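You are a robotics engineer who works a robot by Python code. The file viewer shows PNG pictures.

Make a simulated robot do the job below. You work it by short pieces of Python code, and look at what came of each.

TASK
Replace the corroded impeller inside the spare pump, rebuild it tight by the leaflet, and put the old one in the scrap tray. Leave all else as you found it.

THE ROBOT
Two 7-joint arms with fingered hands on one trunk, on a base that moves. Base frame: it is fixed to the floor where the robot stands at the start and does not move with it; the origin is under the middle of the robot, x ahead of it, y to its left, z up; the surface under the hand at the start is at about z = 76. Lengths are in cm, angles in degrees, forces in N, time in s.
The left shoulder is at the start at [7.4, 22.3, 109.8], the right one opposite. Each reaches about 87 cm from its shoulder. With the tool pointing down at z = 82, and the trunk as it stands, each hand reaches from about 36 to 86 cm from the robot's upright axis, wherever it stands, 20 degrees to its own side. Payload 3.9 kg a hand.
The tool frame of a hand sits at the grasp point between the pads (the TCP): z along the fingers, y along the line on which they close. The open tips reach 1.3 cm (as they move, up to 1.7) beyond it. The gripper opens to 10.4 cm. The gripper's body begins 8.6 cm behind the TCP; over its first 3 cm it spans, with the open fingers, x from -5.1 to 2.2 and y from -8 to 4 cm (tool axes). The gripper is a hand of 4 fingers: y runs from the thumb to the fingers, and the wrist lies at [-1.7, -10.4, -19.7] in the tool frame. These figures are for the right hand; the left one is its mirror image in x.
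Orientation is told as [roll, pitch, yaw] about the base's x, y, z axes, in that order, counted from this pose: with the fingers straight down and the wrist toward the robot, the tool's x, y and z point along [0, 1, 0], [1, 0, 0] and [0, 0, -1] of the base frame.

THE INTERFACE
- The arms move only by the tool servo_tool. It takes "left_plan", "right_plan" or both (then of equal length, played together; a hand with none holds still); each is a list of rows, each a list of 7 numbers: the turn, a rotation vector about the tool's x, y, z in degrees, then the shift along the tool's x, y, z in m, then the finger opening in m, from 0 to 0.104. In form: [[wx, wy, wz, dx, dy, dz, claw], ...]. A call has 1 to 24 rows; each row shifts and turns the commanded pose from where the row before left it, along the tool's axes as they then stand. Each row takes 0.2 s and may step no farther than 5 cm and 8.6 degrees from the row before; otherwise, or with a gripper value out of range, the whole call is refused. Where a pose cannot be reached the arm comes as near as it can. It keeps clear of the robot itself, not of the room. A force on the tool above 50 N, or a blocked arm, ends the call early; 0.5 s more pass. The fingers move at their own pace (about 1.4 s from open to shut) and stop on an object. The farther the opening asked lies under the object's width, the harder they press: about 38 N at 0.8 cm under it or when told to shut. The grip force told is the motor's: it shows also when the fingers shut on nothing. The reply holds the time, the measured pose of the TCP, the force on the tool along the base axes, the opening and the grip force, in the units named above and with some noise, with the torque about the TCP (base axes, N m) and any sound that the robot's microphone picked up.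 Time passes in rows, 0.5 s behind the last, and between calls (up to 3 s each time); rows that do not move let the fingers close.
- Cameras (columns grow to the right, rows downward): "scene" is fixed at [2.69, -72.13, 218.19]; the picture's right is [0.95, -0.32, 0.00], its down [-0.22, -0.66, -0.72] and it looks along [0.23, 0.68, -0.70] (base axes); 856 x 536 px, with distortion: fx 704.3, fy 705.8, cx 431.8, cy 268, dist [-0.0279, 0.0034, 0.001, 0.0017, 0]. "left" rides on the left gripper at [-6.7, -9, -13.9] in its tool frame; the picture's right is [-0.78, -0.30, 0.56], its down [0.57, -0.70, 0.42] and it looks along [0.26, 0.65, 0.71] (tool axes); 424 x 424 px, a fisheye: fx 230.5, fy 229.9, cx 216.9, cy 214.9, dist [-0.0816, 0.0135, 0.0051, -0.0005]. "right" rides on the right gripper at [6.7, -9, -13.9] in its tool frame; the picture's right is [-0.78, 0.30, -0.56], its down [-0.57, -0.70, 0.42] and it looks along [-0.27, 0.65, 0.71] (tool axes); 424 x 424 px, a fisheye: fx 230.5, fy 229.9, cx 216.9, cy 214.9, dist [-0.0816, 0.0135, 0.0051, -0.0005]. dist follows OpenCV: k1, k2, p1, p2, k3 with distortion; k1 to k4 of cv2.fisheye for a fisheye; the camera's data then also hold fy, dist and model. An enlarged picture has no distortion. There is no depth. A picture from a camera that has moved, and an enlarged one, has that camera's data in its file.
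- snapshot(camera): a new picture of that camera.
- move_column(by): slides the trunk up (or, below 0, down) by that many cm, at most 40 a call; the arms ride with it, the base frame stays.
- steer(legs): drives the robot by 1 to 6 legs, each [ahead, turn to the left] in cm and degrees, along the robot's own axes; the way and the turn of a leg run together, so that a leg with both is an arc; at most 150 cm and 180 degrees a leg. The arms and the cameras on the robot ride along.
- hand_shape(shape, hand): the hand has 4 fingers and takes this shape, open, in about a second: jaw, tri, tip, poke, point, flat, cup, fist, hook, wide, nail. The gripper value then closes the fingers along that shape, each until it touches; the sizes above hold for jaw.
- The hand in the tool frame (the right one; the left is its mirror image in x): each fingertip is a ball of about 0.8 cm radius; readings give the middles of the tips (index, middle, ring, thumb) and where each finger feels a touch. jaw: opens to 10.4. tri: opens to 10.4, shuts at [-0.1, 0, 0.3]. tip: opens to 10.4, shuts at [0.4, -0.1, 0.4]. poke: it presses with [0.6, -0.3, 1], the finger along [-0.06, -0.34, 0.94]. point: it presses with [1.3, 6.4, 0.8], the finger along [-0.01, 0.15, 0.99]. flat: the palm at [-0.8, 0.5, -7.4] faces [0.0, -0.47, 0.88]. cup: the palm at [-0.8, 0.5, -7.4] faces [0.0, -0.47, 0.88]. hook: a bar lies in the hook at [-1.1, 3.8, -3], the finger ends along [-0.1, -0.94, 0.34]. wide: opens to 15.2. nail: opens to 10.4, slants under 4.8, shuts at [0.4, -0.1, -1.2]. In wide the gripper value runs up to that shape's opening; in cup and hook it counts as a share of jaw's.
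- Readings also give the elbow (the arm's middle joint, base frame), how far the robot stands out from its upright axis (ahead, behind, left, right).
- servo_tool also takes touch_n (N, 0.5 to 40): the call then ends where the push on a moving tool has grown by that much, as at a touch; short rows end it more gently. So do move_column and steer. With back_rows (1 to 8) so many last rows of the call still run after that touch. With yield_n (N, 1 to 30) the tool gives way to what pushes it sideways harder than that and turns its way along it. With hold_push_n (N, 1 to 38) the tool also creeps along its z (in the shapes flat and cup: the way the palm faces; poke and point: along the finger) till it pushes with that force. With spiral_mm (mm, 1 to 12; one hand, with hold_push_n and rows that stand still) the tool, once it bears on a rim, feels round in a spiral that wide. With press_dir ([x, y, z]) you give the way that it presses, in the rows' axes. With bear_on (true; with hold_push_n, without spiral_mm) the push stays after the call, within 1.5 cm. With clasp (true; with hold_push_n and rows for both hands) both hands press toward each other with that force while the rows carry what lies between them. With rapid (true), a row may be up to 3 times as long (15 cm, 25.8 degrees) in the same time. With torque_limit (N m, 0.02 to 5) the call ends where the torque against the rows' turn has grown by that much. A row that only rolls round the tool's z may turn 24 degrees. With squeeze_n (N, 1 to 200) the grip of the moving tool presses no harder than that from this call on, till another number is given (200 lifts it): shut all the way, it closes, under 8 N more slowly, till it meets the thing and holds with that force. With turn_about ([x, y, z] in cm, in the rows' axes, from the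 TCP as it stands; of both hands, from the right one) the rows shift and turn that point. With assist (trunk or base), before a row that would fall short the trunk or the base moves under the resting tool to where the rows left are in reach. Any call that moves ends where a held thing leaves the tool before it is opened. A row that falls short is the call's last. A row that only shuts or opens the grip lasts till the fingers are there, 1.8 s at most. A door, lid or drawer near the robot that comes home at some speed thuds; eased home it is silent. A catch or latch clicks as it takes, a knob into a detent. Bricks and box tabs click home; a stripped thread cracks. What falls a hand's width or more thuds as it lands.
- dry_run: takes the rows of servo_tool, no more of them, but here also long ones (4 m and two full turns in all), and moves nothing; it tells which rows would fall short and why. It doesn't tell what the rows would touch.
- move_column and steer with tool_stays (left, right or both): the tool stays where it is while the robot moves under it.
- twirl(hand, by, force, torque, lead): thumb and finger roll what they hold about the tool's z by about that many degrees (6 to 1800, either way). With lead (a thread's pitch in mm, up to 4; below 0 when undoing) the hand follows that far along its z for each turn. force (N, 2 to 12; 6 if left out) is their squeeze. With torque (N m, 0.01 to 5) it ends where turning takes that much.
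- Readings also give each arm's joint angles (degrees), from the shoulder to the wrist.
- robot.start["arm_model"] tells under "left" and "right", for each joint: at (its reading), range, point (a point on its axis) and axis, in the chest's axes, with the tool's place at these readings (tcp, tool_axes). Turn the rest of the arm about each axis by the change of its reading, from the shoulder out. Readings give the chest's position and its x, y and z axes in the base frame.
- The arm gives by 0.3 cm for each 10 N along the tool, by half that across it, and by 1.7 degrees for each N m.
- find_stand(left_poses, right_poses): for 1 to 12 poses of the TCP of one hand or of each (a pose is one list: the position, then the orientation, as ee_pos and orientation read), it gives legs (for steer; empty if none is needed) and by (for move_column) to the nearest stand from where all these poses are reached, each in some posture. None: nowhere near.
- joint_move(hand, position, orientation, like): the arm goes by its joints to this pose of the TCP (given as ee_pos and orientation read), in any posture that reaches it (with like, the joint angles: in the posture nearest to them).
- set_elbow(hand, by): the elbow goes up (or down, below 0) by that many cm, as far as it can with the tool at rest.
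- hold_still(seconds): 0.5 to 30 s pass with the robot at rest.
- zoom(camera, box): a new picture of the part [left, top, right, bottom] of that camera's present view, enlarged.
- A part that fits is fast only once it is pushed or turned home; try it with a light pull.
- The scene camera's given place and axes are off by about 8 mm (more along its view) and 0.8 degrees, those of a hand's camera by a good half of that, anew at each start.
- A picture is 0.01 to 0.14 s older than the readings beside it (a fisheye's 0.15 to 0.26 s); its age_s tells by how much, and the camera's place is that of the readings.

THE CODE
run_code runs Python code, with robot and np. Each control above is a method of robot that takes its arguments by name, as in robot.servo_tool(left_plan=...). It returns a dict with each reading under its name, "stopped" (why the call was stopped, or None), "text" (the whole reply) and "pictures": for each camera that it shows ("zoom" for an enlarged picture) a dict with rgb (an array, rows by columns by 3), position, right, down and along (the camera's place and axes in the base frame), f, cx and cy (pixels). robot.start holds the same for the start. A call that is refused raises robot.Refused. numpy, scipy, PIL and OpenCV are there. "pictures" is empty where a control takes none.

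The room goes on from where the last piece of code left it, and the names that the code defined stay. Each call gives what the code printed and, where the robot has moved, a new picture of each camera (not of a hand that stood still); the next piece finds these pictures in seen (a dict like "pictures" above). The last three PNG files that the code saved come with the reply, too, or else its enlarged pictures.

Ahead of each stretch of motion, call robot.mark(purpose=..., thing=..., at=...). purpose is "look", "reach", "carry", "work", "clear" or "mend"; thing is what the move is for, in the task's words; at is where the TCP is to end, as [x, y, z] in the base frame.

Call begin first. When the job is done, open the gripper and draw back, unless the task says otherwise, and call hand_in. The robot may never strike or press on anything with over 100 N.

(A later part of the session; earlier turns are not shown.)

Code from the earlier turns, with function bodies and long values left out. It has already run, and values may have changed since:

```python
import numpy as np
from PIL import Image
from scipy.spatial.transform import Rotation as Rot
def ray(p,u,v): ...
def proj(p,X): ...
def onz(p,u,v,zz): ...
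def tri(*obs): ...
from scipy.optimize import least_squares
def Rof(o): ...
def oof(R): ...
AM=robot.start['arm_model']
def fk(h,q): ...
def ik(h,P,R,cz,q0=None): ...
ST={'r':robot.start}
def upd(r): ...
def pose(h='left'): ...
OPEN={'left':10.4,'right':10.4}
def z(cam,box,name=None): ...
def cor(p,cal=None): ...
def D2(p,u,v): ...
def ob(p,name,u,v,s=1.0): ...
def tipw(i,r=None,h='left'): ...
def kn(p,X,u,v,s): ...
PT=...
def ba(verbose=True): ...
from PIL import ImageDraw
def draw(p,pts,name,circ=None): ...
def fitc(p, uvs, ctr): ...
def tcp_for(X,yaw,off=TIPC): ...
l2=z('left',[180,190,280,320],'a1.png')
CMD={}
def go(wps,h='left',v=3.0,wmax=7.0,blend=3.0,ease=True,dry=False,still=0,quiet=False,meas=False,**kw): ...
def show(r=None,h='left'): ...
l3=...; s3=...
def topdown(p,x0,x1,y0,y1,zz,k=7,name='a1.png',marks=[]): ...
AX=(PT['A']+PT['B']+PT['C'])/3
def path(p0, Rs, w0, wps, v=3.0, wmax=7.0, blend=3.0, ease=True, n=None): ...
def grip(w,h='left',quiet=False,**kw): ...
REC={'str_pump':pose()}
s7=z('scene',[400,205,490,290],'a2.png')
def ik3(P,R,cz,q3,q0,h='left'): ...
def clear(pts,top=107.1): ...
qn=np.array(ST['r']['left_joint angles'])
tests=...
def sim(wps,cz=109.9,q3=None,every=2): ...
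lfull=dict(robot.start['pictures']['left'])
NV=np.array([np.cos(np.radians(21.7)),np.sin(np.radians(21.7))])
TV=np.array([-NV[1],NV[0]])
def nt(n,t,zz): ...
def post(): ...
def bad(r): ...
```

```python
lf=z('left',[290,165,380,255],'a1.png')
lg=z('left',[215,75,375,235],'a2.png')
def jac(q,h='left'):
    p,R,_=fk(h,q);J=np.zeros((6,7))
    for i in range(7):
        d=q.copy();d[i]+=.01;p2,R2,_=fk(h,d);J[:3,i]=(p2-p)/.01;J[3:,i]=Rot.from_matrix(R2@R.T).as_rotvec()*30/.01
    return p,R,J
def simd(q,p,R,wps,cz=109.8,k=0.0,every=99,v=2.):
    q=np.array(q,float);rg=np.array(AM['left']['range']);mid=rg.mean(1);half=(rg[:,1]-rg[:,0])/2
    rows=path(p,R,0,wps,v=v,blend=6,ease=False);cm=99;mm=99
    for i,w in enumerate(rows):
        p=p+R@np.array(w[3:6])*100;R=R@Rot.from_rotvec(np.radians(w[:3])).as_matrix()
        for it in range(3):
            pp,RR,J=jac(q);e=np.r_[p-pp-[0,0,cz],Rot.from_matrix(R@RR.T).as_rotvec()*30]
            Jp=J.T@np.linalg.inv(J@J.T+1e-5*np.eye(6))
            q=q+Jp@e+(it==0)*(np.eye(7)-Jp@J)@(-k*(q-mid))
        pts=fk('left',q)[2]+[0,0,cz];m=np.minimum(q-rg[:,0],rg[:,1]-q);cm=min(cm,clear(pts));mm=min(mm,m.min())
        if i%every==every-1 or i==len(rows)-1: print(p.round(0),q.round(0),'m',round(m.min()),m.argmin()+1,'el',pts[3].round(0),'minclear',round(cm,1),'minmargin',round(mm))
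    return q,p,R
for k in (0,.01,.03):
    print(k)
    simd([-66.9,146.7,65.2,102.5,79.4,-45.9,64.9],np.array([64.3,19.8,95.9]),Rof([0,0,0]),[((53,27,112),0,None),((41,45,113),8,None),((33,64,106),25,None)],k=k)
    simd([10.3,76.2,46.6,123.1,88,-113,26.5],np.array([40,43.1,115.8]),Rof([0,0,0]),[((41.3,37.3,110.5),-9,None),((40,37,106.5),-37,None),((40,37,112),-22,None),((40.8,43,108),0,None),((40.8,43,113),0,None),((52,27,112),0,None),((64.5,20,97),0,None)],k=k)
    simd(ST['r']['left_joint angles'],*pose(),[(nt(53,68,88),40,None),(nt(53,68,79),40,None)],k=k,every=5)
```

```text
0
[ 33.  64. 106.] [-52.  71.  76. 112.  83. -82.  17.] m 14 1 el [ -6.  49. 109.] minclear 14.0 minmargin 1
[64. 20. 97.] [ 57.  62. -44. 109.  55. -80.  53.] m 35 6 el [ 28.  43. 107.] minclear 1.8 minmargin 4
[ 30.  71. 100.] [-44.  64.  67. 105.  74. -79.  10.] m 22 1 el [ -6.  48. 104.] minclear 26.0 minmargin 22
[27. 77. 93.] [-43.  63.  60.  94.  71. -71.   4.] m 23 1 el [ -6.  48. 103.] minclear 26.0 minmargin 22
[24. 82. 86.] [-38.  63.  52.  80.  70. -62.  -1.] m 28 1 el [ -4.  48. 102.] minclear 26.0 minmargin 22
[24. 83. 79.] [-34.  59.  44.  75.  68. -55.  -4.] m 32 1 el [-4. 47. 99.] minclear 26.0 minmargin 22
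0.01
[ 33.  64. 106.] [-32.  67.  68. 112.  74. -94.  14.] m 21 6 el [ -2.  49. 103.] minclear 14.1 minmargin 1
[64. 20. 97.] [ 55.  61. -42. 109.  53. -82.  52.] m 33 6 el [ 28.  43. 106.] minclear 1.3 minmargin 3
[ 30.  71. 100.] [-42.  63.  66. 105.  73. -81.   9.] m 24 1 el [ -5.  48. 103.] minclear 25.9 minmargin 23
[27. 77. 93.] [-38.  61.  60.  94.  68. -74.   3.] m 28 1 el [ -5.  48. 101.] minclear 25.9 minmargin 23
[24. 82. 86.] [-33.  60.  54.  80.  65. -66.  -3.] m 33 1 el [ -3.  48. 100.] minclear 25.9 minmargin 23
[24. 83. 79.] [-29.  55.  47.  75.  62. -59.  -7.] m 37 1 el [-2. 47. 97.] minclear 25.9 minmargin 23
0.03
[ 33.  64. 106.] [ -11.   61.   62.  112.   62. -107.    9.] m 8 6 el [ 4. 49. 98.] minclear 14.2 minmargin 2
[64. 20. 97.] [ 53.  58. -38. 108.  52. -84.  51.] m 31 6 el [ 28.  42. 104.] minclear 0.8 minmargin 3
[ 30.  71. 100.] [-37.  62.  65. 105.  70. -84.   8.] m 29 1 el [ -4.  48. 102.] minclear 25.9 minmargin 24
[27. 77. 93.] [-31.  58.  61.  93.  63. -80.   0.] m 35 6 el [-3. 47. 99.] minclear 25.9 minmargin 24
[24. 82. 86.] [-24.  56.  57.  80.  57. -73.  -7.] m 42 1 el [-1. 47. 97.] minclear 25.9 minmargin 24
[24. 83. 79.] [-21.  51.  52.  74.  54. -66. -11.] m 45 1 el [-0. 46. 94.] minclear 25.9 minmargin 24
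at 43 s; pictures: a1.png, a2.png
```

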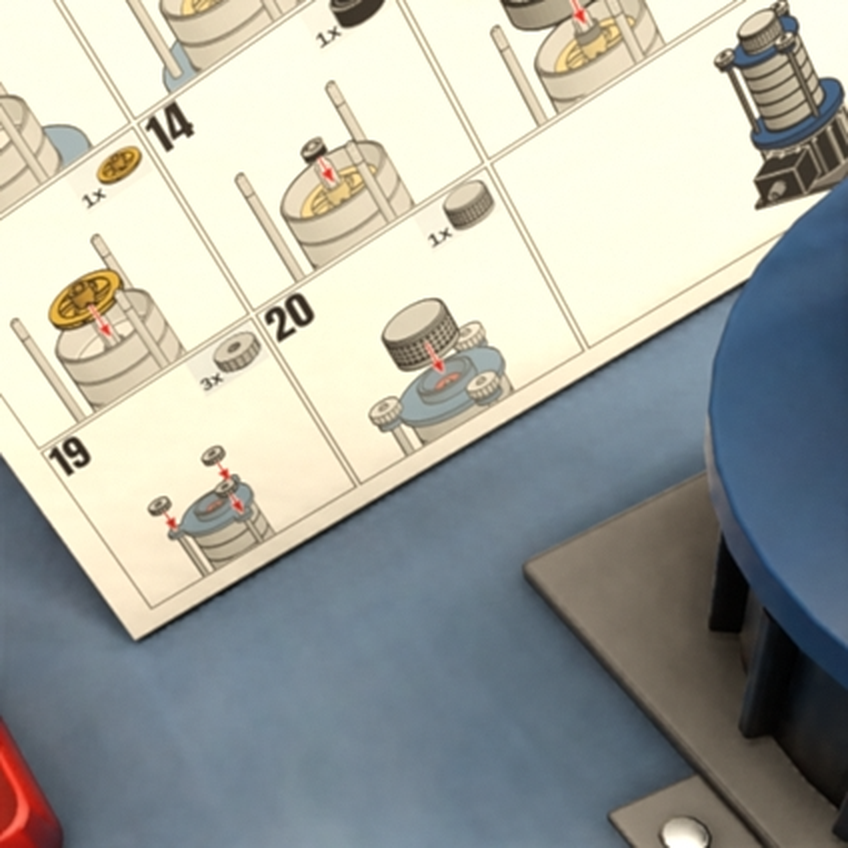

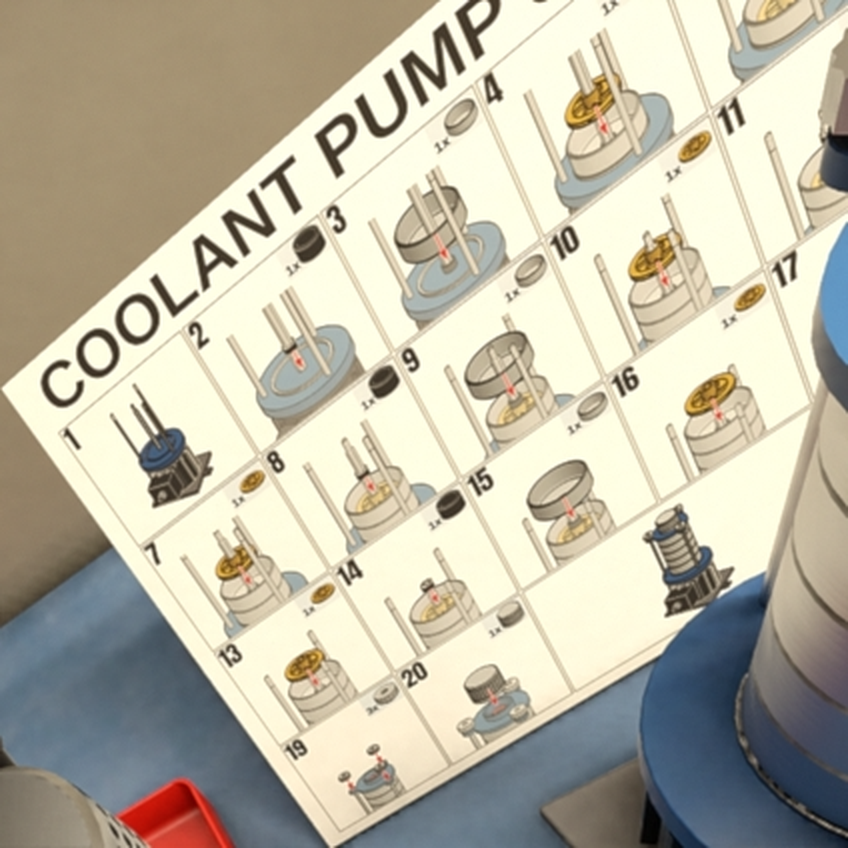

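```python
robot.mark(purpose='carry',thing='strainer',at=nt(53,68,78.7).tolist())
r=go([(nt(53,68,88),40,None),(nt(53,68,79.9),40,None)],v=3.5,blend=6);post()
if not bad(r):
    r=go([(nt(53,68,77.8),40,None)],v=.25,ease=False,touch_n=2.5)
l8=z('left',[150,170,330,350],'a1.png');s8=z('scene',[300,195,400,270],'a2.png')
```

```text
t 46.1 pos [24.14, 82.93, 79.39] ori [-0.5, -0.3, 40.2] F [-0.3, -1.1, -1.8] T [-0.02, -0.05, -0.04] w 5.36 gf 11.9 stop None
   > left_touch: [[-0.83, 2.89, 0.32], -, -, [0.16, -2.98, 0.3]]
   err [ 0.04  0.15 -0.51]
   q [-34.0, 59.1, 44.4, 75.2, 68.7, -55.0, -4.6] el [-3.57, 47.12, 99.57] chest 109.93
t 47.7 pos [24.13, 82.9, 78.81] ori [-0.5, -0.3, 40.2] F [-0.2, 0.3, 0.9] T [-0.03, 0.03, 0.0] w 5.38 gf 11.8 stop stopped in row 5 (left hand): the force on the tool changed by as much as was asked; the commanded pose now lies on the row's line, as far along as the tool got
   > left_touch: [[-0.77, 2.86, 0.36], -, -, [0.05, -3.05, 0.3]]
   > stopped in row 5 (left hand): the force on the tool changed by as much as was asked; the commanded pose now lies on the row's line, as far along as the tool got
at 48 s; pictures: scene, left, a1.png, a2.png
```

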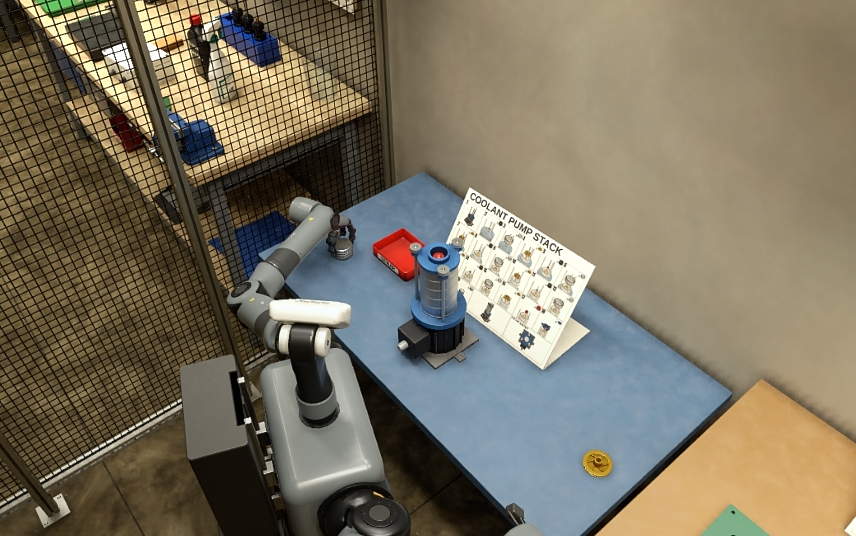

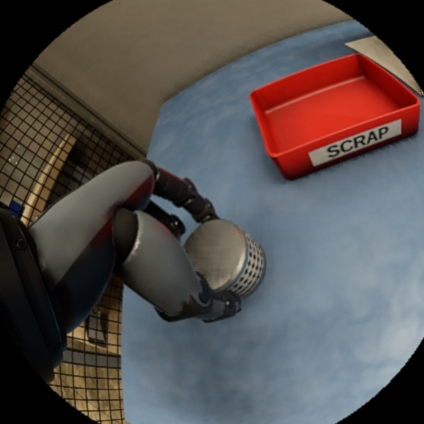

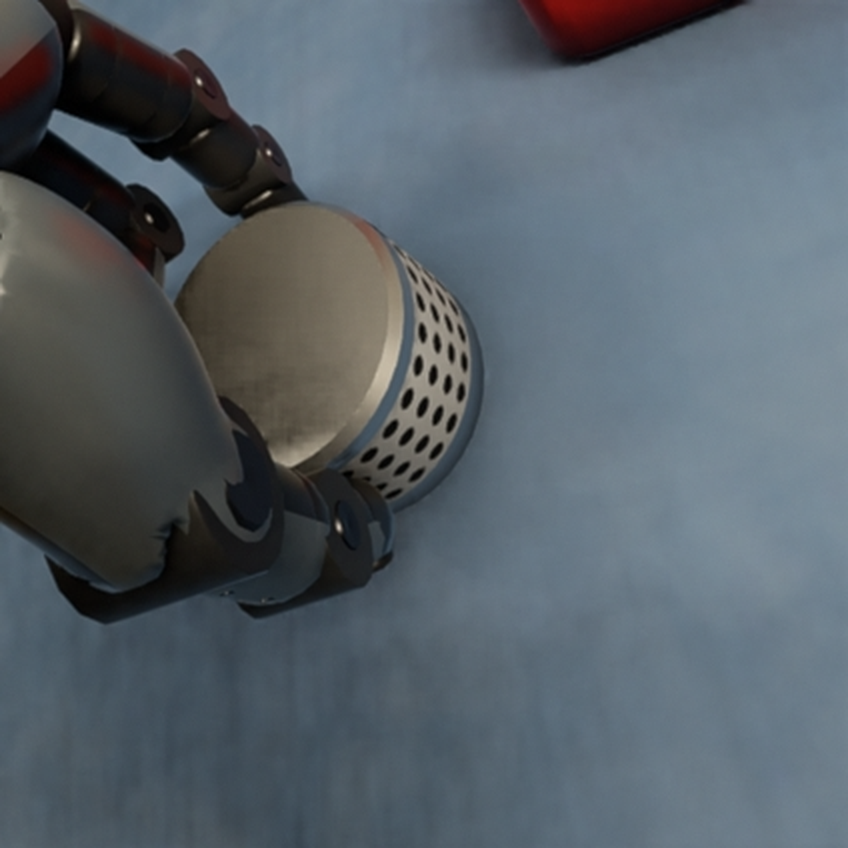

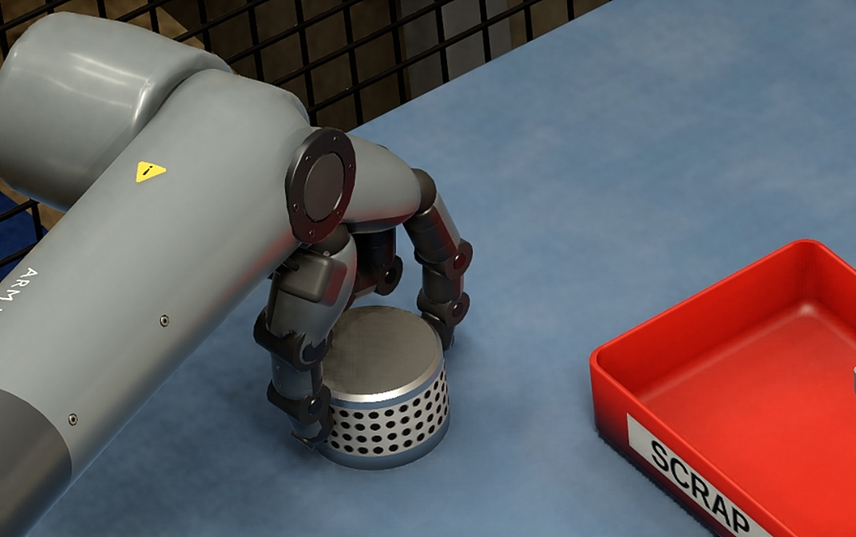

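```python
_go=go
def go(wps,cmd=False,**kw): return _go(wps,meas=not cmd,**kw)
REC['str_tab']=pose()
ba(False);AX=(PT['A']+PT['B']+PT['C'])/3
ZN=PT['C'][2]-0.95;print('nut mid',ZN)
robot.mark(purpose='clear',thing='strainer',at=(pose()[0]+[0,0,8]).tolist())
grip(8.2,quiet=True)
p,R=pose()
gC=tcp_for([*PT['C'][:2],ZN],3)
robot.mark(purpose='reach',thing='front thumb nut',at=gC.tolist())
r=go([(p+[0,0,10],40,None),((31,62,108),22,4.6),((38,44,112),6,None),(gC+[0,0,4.5],3,None),(gC+[0,0,2.2],3,None)],v=4,blend=5);post()
l9=z('left',[165,190,325,350]);draw(l9,[PT['A'],PT['B'],PT['C']],'a1.png',[((*AX[:2],106.8),2.6),((*AX[:2],105.2),5.0)])
```

```text
A [ 36.21  46.15 107.06] [0.09 0.1  0.2 ]
B [ 46.18  44.68 107.05] [0.11 0.11 0.2 ]
C [ 39.92  36.77 107.06] [0.09 0.09 0.2 ]
bolt [43.92 34.34 76.91] [0.18 0.17 0.39]
imp [62.86 -4.08 78.03] [0.34 0.26 0.46]
{'scene': array([-0.45, -0.06, -0.36,  0.13, -0.45,  0.17]), 'left': array([ 0.03, -0.14, -0.09, -0.11,  0.29, -0.29])} cost 9.988661272668933
axis [ 40.77  42.53 107.06] r 5.821982310785446 angles [np.float64(141.6), np.float64(21.6), np.float64(-98.4)]
nut mid 106.10747551038881
t 53.8 pos [40.04, 37.02, 108.66] ori [0.1, 0.0, 2.9] F [-0.3, 0.5, 0.0] T [-0.02, -0.01, -0.04] w 4.57 gf 0.1 stop None
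   err [ 0.09 -0.17 -0.03]
   q [-39.5, 84.5, 71.4, 138.5, 92.3, -83.9, 38.5] el [0.77, 51.06, 112.12] chest 110.05
at 54 s; pictures: scene, left, a1.png
```

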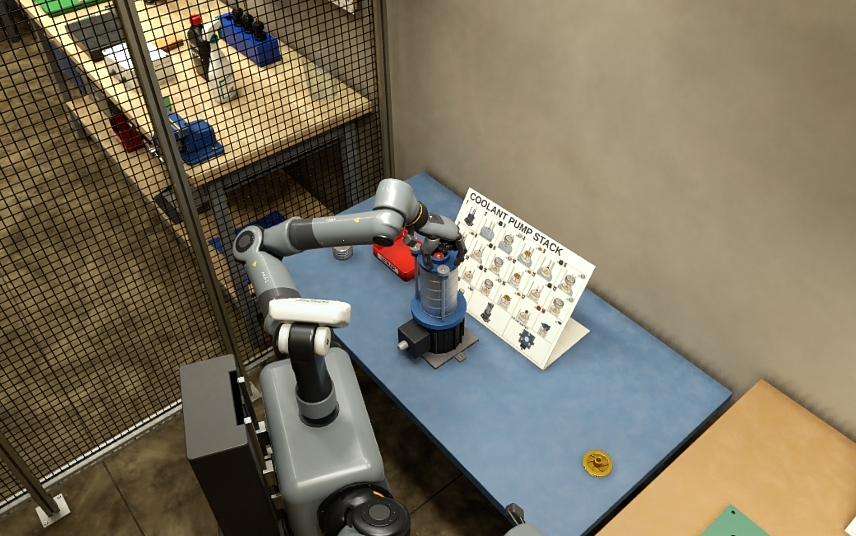

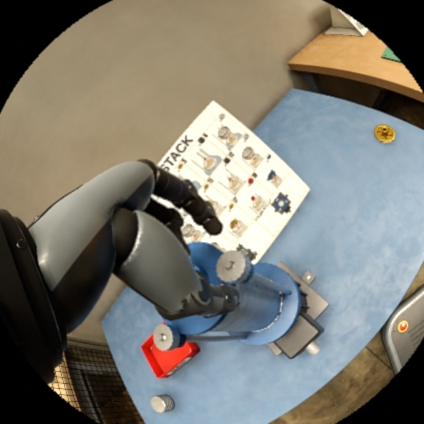

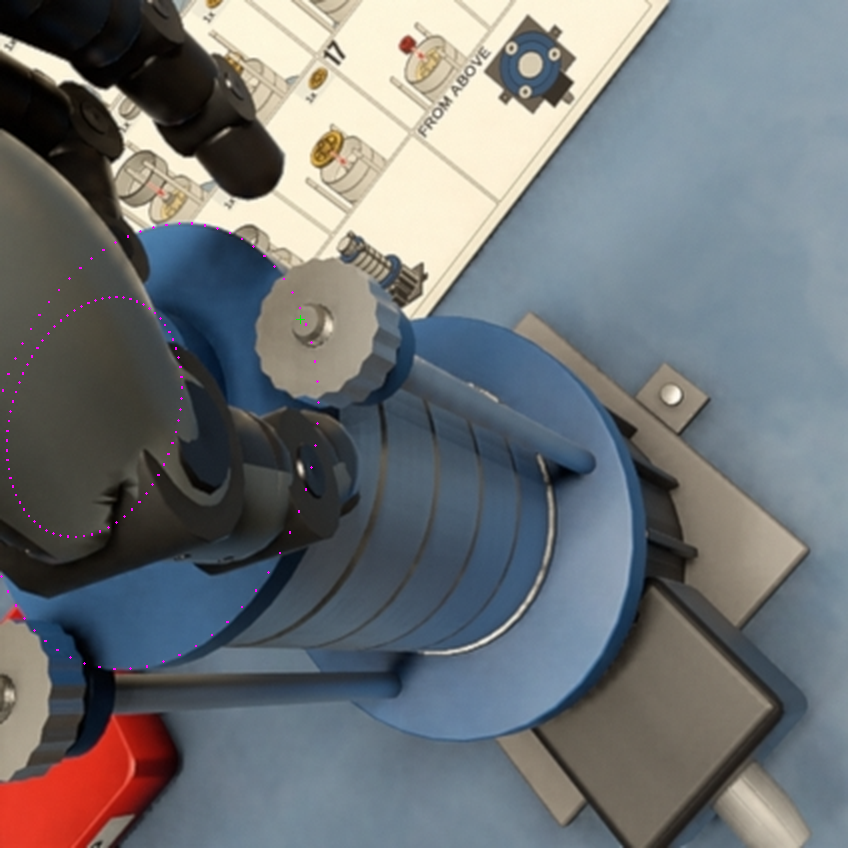

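```python
def tw(**kw):
    r=upd(robot.twirl(hand='left',**kw));CMD.pop('left',None);show(r);OPEN['left']=0 if r['left_gripper_force']>2 else r['left_grip_width'];return r
ob(l9,'C',307,322);ob(l9,'bolt',672,394)
r=go([(gC,3,None)],v=1.0,ease=False,touch_n=4)
if not bad(r):
    robot.mark(purpose='work',thing='undo the front thumb nut',at=gC.tolist())
    r=tw(by=-360,lead=-1.5,force=10);post()
    l10=z('left',[180,190,280,320],'a1.png');s10=z('scene',[405,230,485,300],'a2.png')
```

```text
t 55.1 pos [39.91, 37.5, 106.46] ori [0.1, 0.0, 2.8] F [-0.6, 0.9, 0.1] T [-0.01, -0.03, -0.03] w 4.57 gf 0.1 stop None
   err [-0.04  0.31 -0.03]
t 111.7 pos [40.08, 36.46, 106.79] ori [-0.5, -0.5, -116.7] F [0.0, 0.2, -0.1] T [0.0, -0.01, 0.01] w 3.18 gf 0.0 stop None
   > fingers rolled: -360.0
   > strokes: 5
   q [88.1, 107.0, -69.6, 103.7, 150.2, -105.1, -87.7] el [11.9, 49.13, 121.3] chest 110.03
at 112 s; pictures: scene, left, a1.png, a2.png
```

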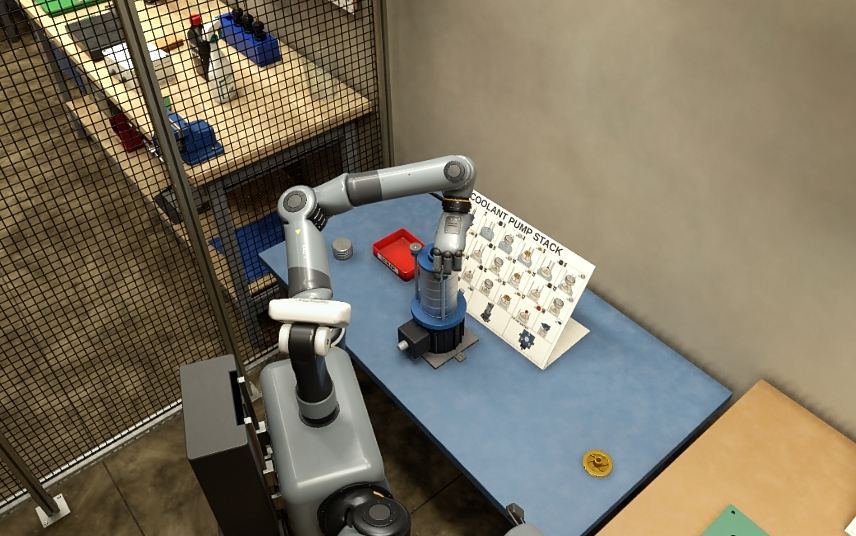

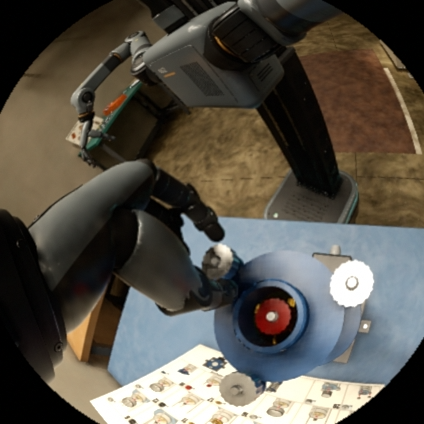

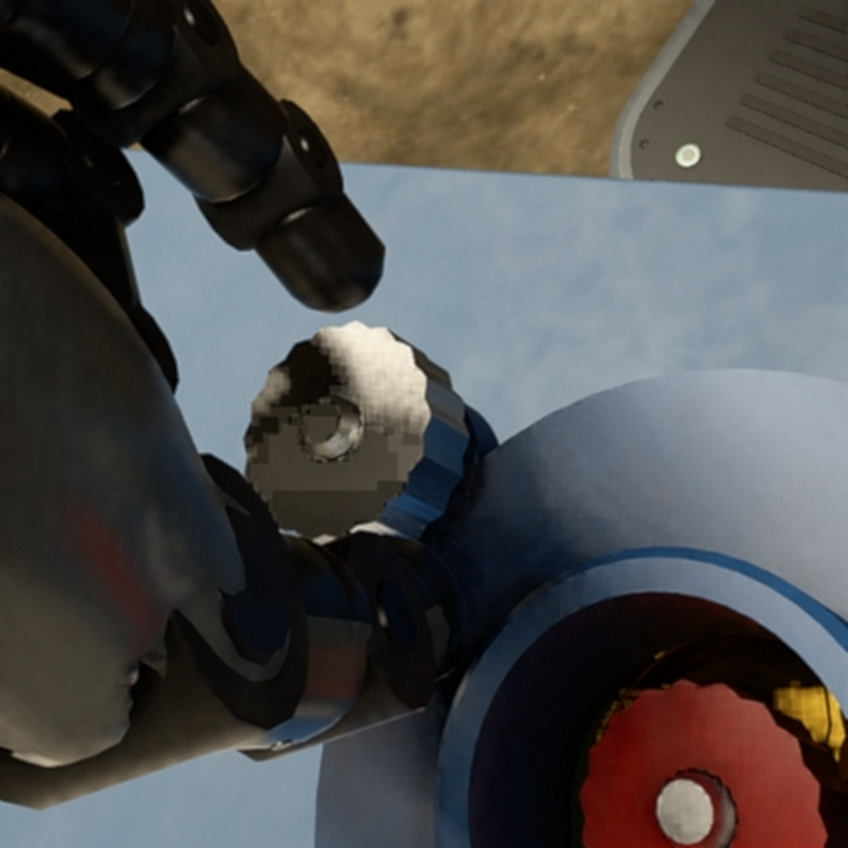

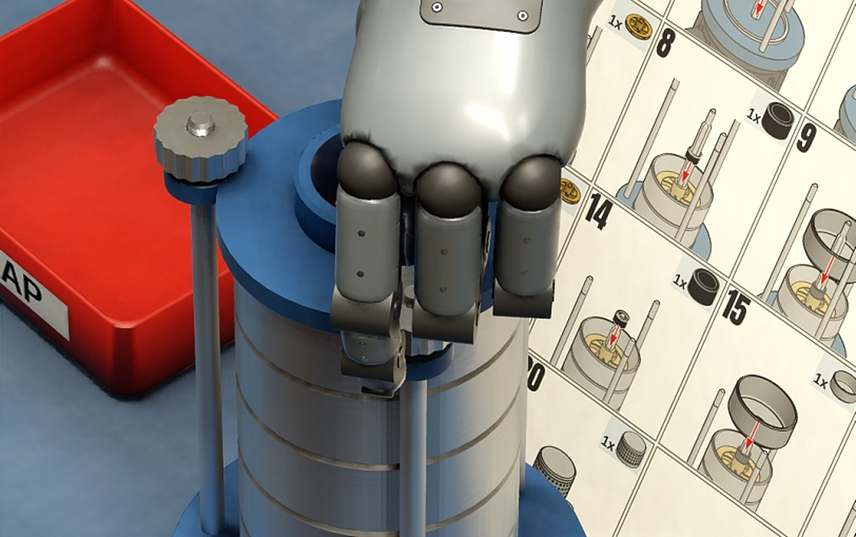

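```python
l11=z('left',[215,255,385,415],'a1.png');l12=z('left',[235,280,310,355],'a2.png')
print(ST['r']['text'])
print(fitc(l10,[(247,465),(290,348),(356,321),(428,395),(408,470),(262,390)],PT['C']))
```

```text
time: 111.7
left_ee_pos: [40.08, 36.46, 106.79]
left_orientation: [-0.5, -0.5, -116.7]
left_wrist_force: [0.0, 0.2, -0.1]
left_mean force: [0.0, 0.01, -0.21]
left_wrist_torque: [0.0, -0.01, 0.01]
left_grip_width: 3.18
left_gripper_force: 0.0
left_shape: tip
left_fingertips: [[-0.94, 2.32, 0.49], [1.17, -0.41, -4.7], [3.01, -0.7, -5.4], [0.0, -2.68, 0.33]]
left_joint angles: [88.1, 107.0, -69.6, 103.7, 150.2, -105.1, -87.7]
left_elbow: [11.9, 49.13, 121.3]
right_ee_pos: [38.07, -35.89, 101.93]
right_orientation: [0.1, -0.2, -9.9]
right_wrist_force: [-0.3, 0.4, -0.1]
right_mean force: [0.13, -0.04, 0.1]
right_wrist_torque: [-0.01, 0.01, 0.0]
right_grip_width: 10.35
right_gripper_force: 0.0
right_shape: jaw
right_fingertips: [[1.23, 5.93, 0.25], [-1.07, 6.01, 0.38], [-3.54, 5.91, 0.02], [0.05, -6.06, 0.1]]
right_joint angles: [79.2, 144.3, -73.0, 135.1, -76.6, 53.7, -156.1]
right_elbow: [-5.61, -44.57, 122.51]
trunk travel left (down, up): [-55.3, 38.7]
robot x, y, heading: [-0.19, -0.16, 0.1]
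stands out: [51.8, 23.5, 56.1, 51.8]
chest position: [0.07, -0.05, 110.03]
chest axes: [[1.0, 0.0, -0.0001], [0.0, 1.0, 0.0], [0.0001, 0.0, 1.0]]
fingers rolled: -360.0
strokes: 5
(array([106.84,   1.39]), np.float64(0.03))
at 112 s; pictures: a1.png, a2.png
```

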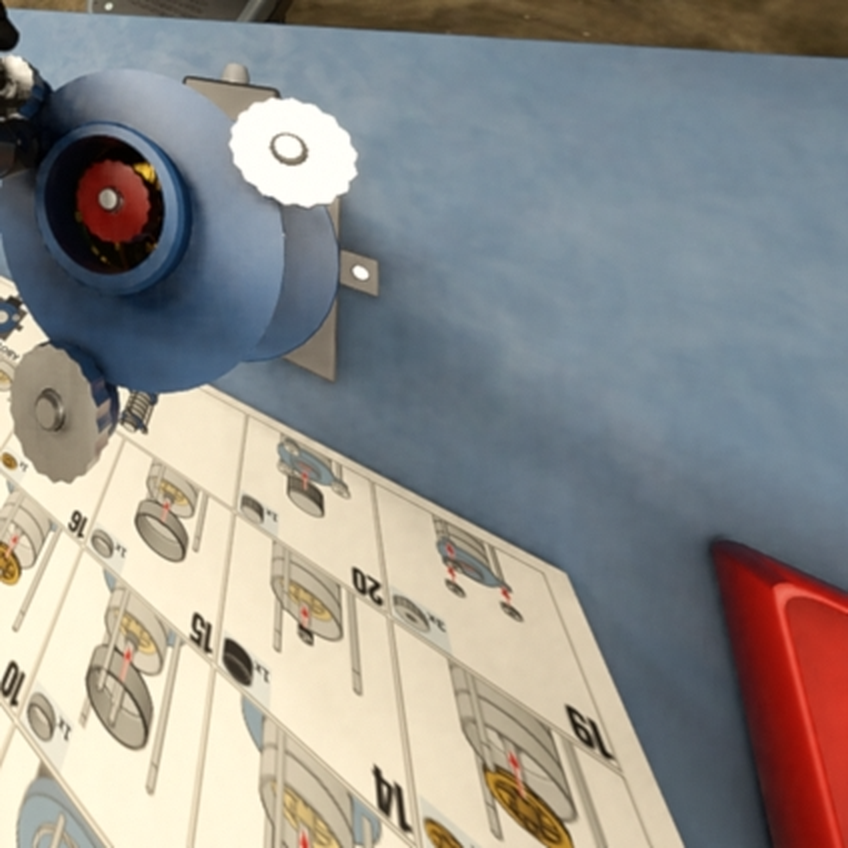

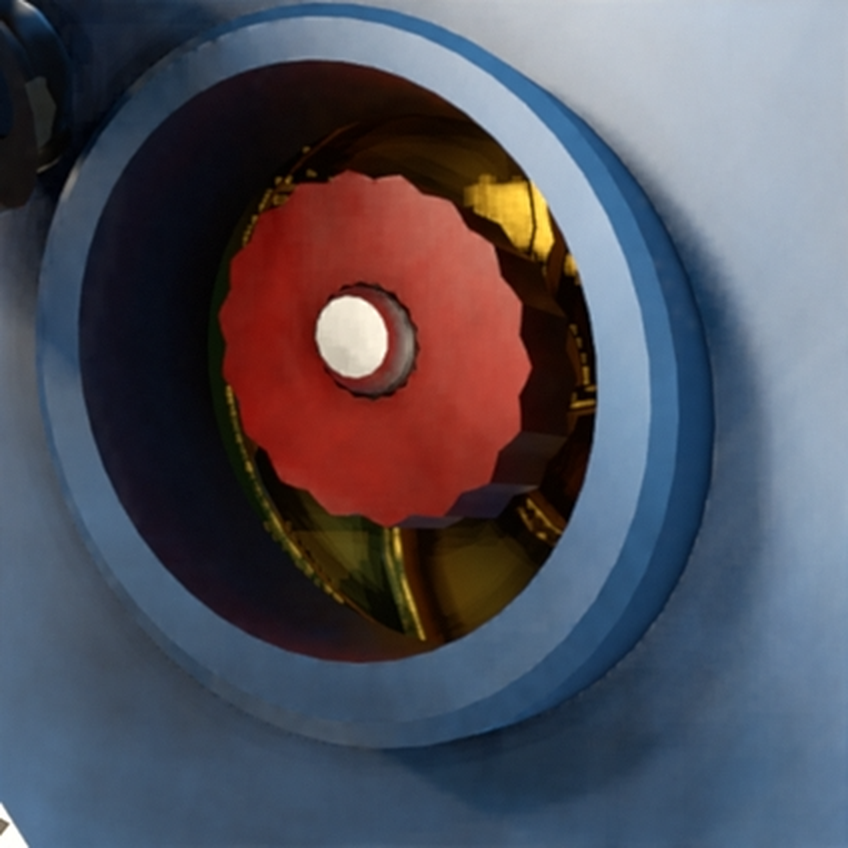

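```python
ob(l11,'A',287,146);ob(l11,'B',48,410);ob(l12,'S',352,336);ob(s7,'S',388,319);ob(l10,'C',322,424,1.5)
ba(2);AX=(PT['A']+PT['B']+PT['C'])/3
def fitc3(p,uvs,r,z0):
    q=cor(p)
    f=lambda x:[np.linalg.norm(onz(q,*D2(p,u,v),x[2])[:2]-x[:2])-r for u,v in uvs]
    c=np.mean([onz(q,*D2(p,u,v),z0) for u,v in uvs],0)
    s=least_squares(f,c);return s.x,np.abs(s.fun).max().round(2)
# rise of the nut: stud top against the nut's hole centre, same picture
for nm,p,a,b in (('before',l2,(326,398),(337,406)),('before',l3,(299,397),(311,400)),('after',l10,(322,424),(332,429))):
    q=cor(p);T=onz(q,*D2(p,*a),107.06);o,d=ray(q,*D2(p,*b));s=((T-o)[:2]@d[:2])/(d[:2]@d[:2]);print(nm,T,(o+s*d)[2])
print(fitc(l12,[(80,330),(330,60),(596,400),(360,661),(150,560),(520,170)],AX),fitc(l12,[(40,330),(330,17),(648,420),(380,720)],AX))
print('red',fitc(l12,[(221,320),(350,171),(530,370),(390,526),(265,470),(495,250)],AX))
```

```text
left C [ 0.01 -0.03]
left B [-0.01 -0.02]
left bolt [ 0.04 -0.01]
left C [-0.02  0.02]
left A [-0.07  0.05]
left bolt [-0.    0.08]
scene A [-0.02  0.02]
scene B [-0.02 -0.  ]
scene C [0. 0.]
scene bolt [0.01 0.  ]
left imp [-0.03 -0.02]
scene imp [-0.01  0.  ]
left C [ 0.07 -0.01]
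scene C [ 0. -0.]
left C [0.04 0.03]
left A [ 0.02 -0.01]
left C [-0.11 -0.02]
left bolt [-0.07 -0.03]
left C [0.09 0.04]
left A [0.1  0.01]
left bolt [ 0.11 -0.03]
scene A [-0.01 -0.01]
scene B [ 0.05 -0.02]
scene C [-0.    0.01]
left C [-0.1  -0.05]
left bolt [-0.04  0.02]
left A [-0.01  0.02]
left B [-0.03 -0.02]
left S [-0.    0.01]
scene S [-0.01  0.  ]
left C [ 0.07 -0.03]
known scene [-0.03 -0.07]
known scene [0.06 0.01]
A [ 36.22  46.19 107.02] [0.05 0.05 0.17]
B [ 46.21  44.72 107.01] [0.05 0.05 0.17]
C [ 39.95  36.8  107.02] [0.03 0.03 0.17]
S [ 40.83  42.58 105.69] [0.05 0.06 0.19]
bolt [43.96 34.34 76.85] [0.14 0.14 0.37]
imp [62.92 -4.13 77.99] [0.3  0.23 0.44]
{'scene': array([-0.47, -0.05, -0.52,  0.13, -0.44,  0.15]), 'left': array([ 0.  , -0.11, -0.07, -0.07,  0.31, -0.29])} cost 13.185320612922617
axis [ 40.8   42.57 107.01] r 5.832932149791097 angles [np.float64(141.7), np.float64(21.7), np.float64(-98.3)]
before [ 39.96  36.85 107.06] 106.78743300015225
before [ 39.98  36.78 107.06] 106.81533144197289
after [ 40.01  36.78 107.06] 106.82886427930514
(array([106.59,   2.13]), np.float64(0.11)) (array([106.5,   2.5]), np.float64(0.1))
red (array([105.38,   1.35]), np.float64(0.07))
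at 112 s; pictures: none, as the robot has not moved
```

```python
def cmp(ps,box,name,k=4,lines=()):
    w,h=(box[2]-box[0])*k,(box[3]-box[1])*k;im=Image.new('RGB',(w*len(ps),h))
    for i,p in enumerate(ps): im.paste(Image.fromarray(p['rgb']).crop(box).resize((w,h),Image.LANCZOS),(i*w,0))
    d=ImageDraw.Draw(im)
    for y in lines: d.line([0,(y-box[1])*k,im.width,(y-box[1])*k],fill=(255,0,0))
    im.save(name)
cmp([s3,s10],(355,265,475,395),'a1.png',5,(298,358))
l13=z('left',[190,230,250,290]);draw(l13,[PT['C']],'a2.png',[((*PT['C'][:2],106.6),1.45),((*PT['C'][:2],106.6),.36)])
```

```text
at 112 s; pictures: a1.png, a2.png
```

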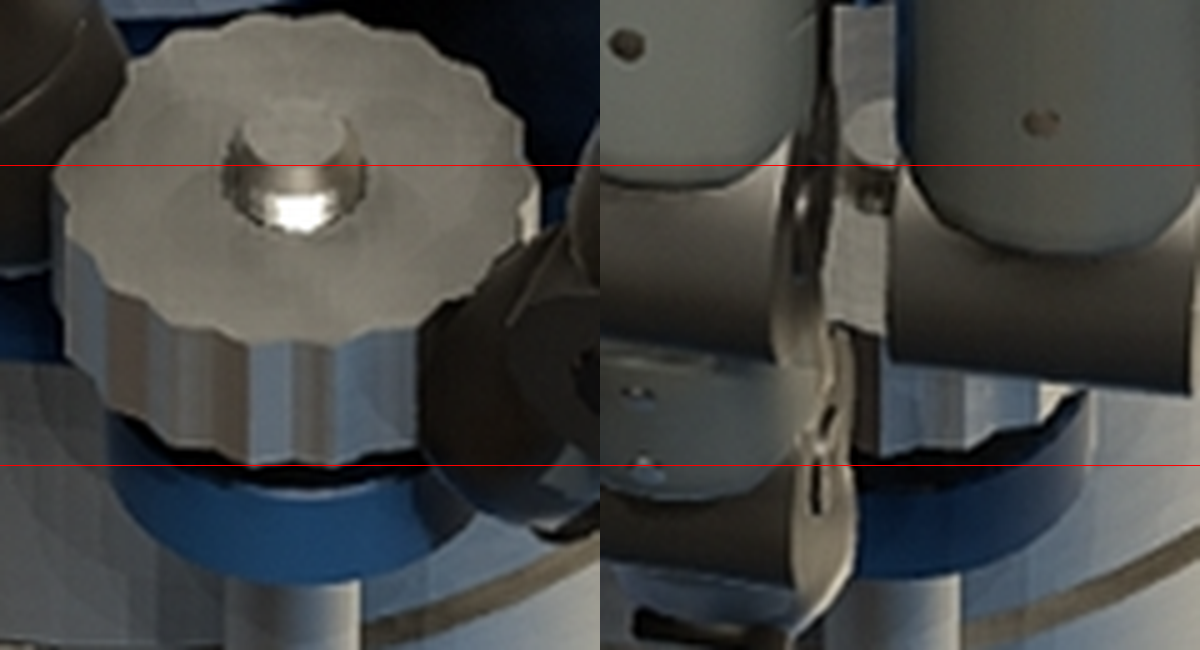

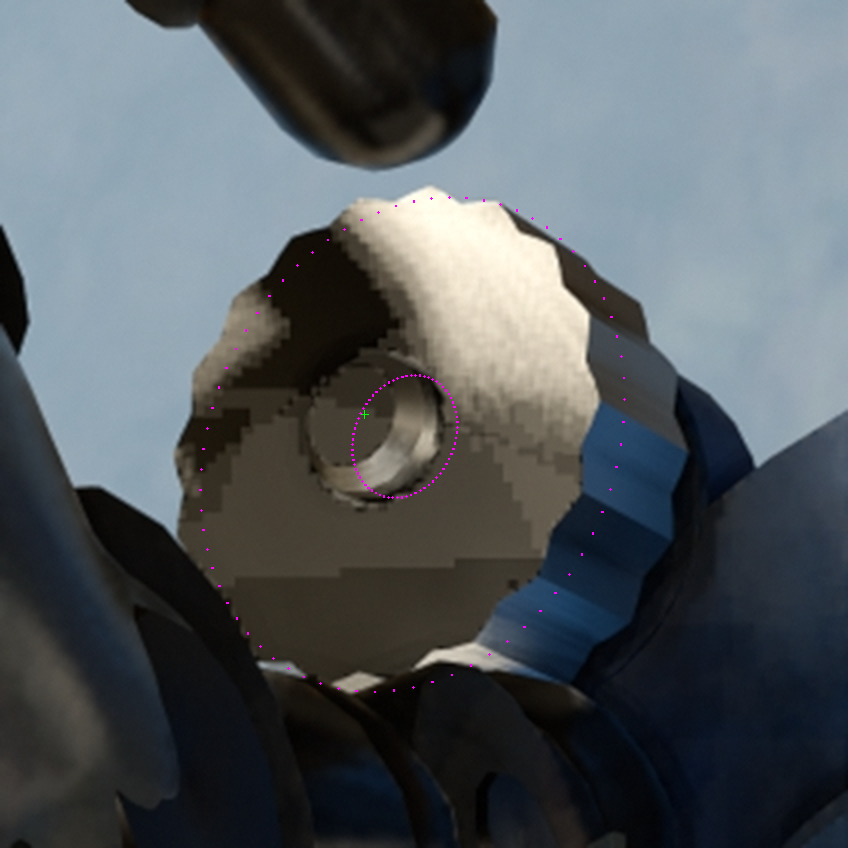

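```python
PIN=np.array([-0.42,-0.10,0.38])
def yaw_now(): return ST['r']['left_orientation'][2]
def Fz(r=None):
    r=r or ST['r'];return np.array(r.get('left_mean force',r['left_wrist_force']))
def roll(dyaw,w,step=16,off=PIN,tail=[],head=[],**kw):
    n=int(np.ceil(abs(dyaw)/step))+1;wt=np.ones(n)
    if n>2: wt[0]=wt[-1]=.5
    wt/=wt.sum()
    rows=head+[[0,0,float(-dyaw*x),0,0,0,w/100] for x in wt]+tail
    r=upd(robot.servo_tool(left_plan=rows,turn_about=[float(off[0]),float(off[1]),0],**kw));OPEN['left']=rows[-1][6]*100;CMD.pop('left',None)
    return r
def brief(tag='',r=None):
    r=r or ST['r'];print(tag,'t',r['time'],r['left_ee_pos'],r['left_orientation'],'F',Fz(r),'T',r['left_wrist_torque'],'w',r['left_grip_width'],r['left_gripper_force'],r.get('heard',''),r['stopped'] or '',[l for l in r['text'].split('\n') if 'reach' in l or 'heard' in l] or '')
def centre_row(c,zz,w,off=PIN):
    p,R=pose();Rt=Rof([0,0,yaw_now()]);t=np.array([c[0],c[1],zz])-Rt@off
    return [float(x) for x in list(np.degrees(Rot.from_matrix(R.T@Rt).as_rotvec()))+list(R.T@(t-p)/100)+[w/100]]
def still(w,n=1): return [[0,0,0,0,0,0,w/100]]*n
robot.mark(purpose='work',thing='undo the front thumb nut',at=[40,37,106.6])
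r=upd(robot.servo_tool(left_plan=[centre_row(PT['C'],106.2,3.18)]+still(0,2),squeeze_n=12));brief('grip');print(r.get('left_touch'),r['left_fingertips'])
r=roll(65-yaw_now(),0,tail=[[0,0,0,0,0,-.0015,0]]+still(0,2));brief('turn');post();print(r.get('left_touch'),r['left_fingertips'])
l14=z('left',[180,190,280,320],'a1.png');s14=z('scene',[405,230,485,300],'a2.png')
```

```text
grip t 113.4 [40.1, 36.47, 106.56] [0.0, 0.0, -116.7] F [-0.3   0.2   0.13] T [-0.02, 0.0, 0.01] w 1.96 12.4   
[[-0.58, 1.23, 0.37], None, None, [-0.17, -1.46, 0.26]] [[-0.87, 1.67, 0.43], [1.07, -0.45, -5.27], [3.03, -0.75, -6.12], [0.07, -1.98, 0.21]]
turn t 119.1 [39.55, 36.86, 106.65] [-0.1, -0.2, 65.2] F [ 4.59 -0.16 -0.77] T [0.04, -0.01, -0.01] w 1.75 12.1   
   q [-52.4, 103.3, 76.0, 140.7, 83.4, -108.3, 110.0] el [6.65, 49.93, 119.49] chest 110.12
[[-0.71, 1.11, 0.35], None, None, [0.03, -1.42, 0.2]] [[-0.83, 1.45, 0.46], [1.04, -0.25, -5.67], [3.05, -0.49, -6.39], [0.13, -1.71, 0.23]]
at 119 s; pictures: scene, left, a1.png, a2.png
```

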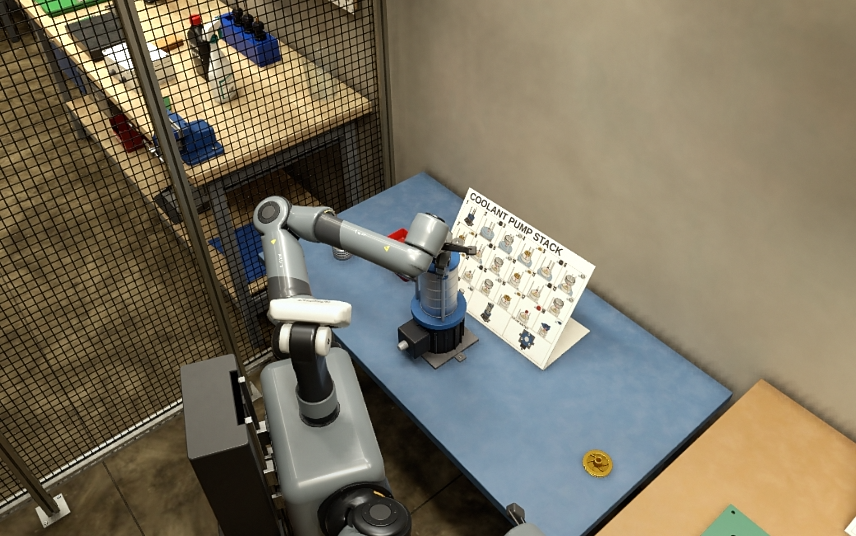

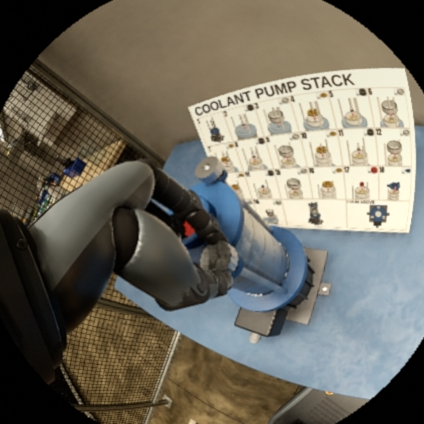

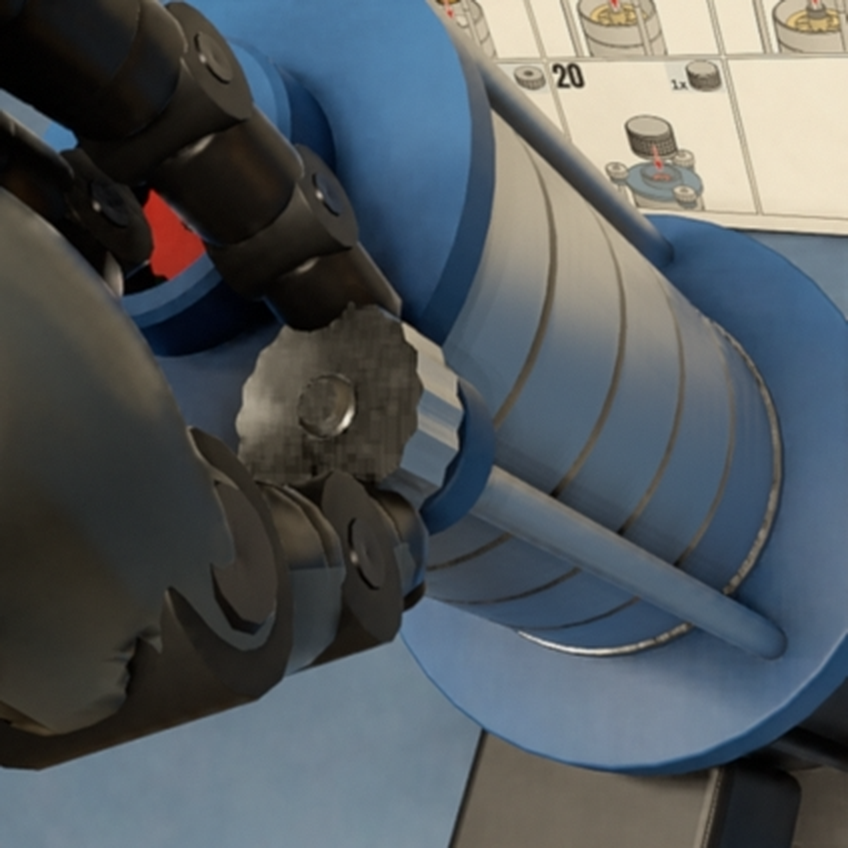

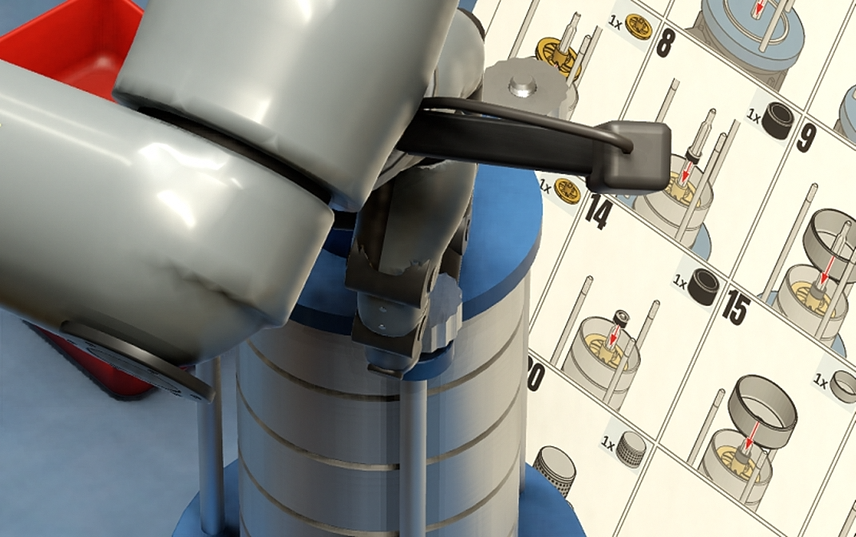

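```python
p,R=pose()
d=R.T@np.array([.06,0,0])/100
r=upd(robot.servo_tool(left_plan=[[0,0,0,float(d[0]),float(d[1]),-.001,0]]+[[0,0,0,0,0,-.001,0]]*2+still(0,2),touch_n=4));brief('pull');print(r.get('left_touch'),r['left_fingertips'])
l15=z('left',[180,190,280,320],'a1.png');s15=z('scene',[405,230,485,300],'a2.png')
```

```text
pull t 120.4 [39.56, 36.87, 106.69] [0.0, -0.3, 65.3] F [ 3.1  0.4 -2.8] T [0.0, -0.03, 0.0] w 1.71 12.4  stopped in row 4 (left hand): the force on the tool changed by as much as was asked; the commanded pose now lies on the row's line, as far along as the tool got 
[[-0.72, 1.28, 0.43], None, None, [-0.03, -1.36, 0.19]] [[-0.83, 1.45, 0.46], [1.04, -0.25, -5.67], [3.05, -0.49, -6.39], [0.13, -1.71, 0.23]]
at 120 s; pictures: scene, a1.png, a2.png
```

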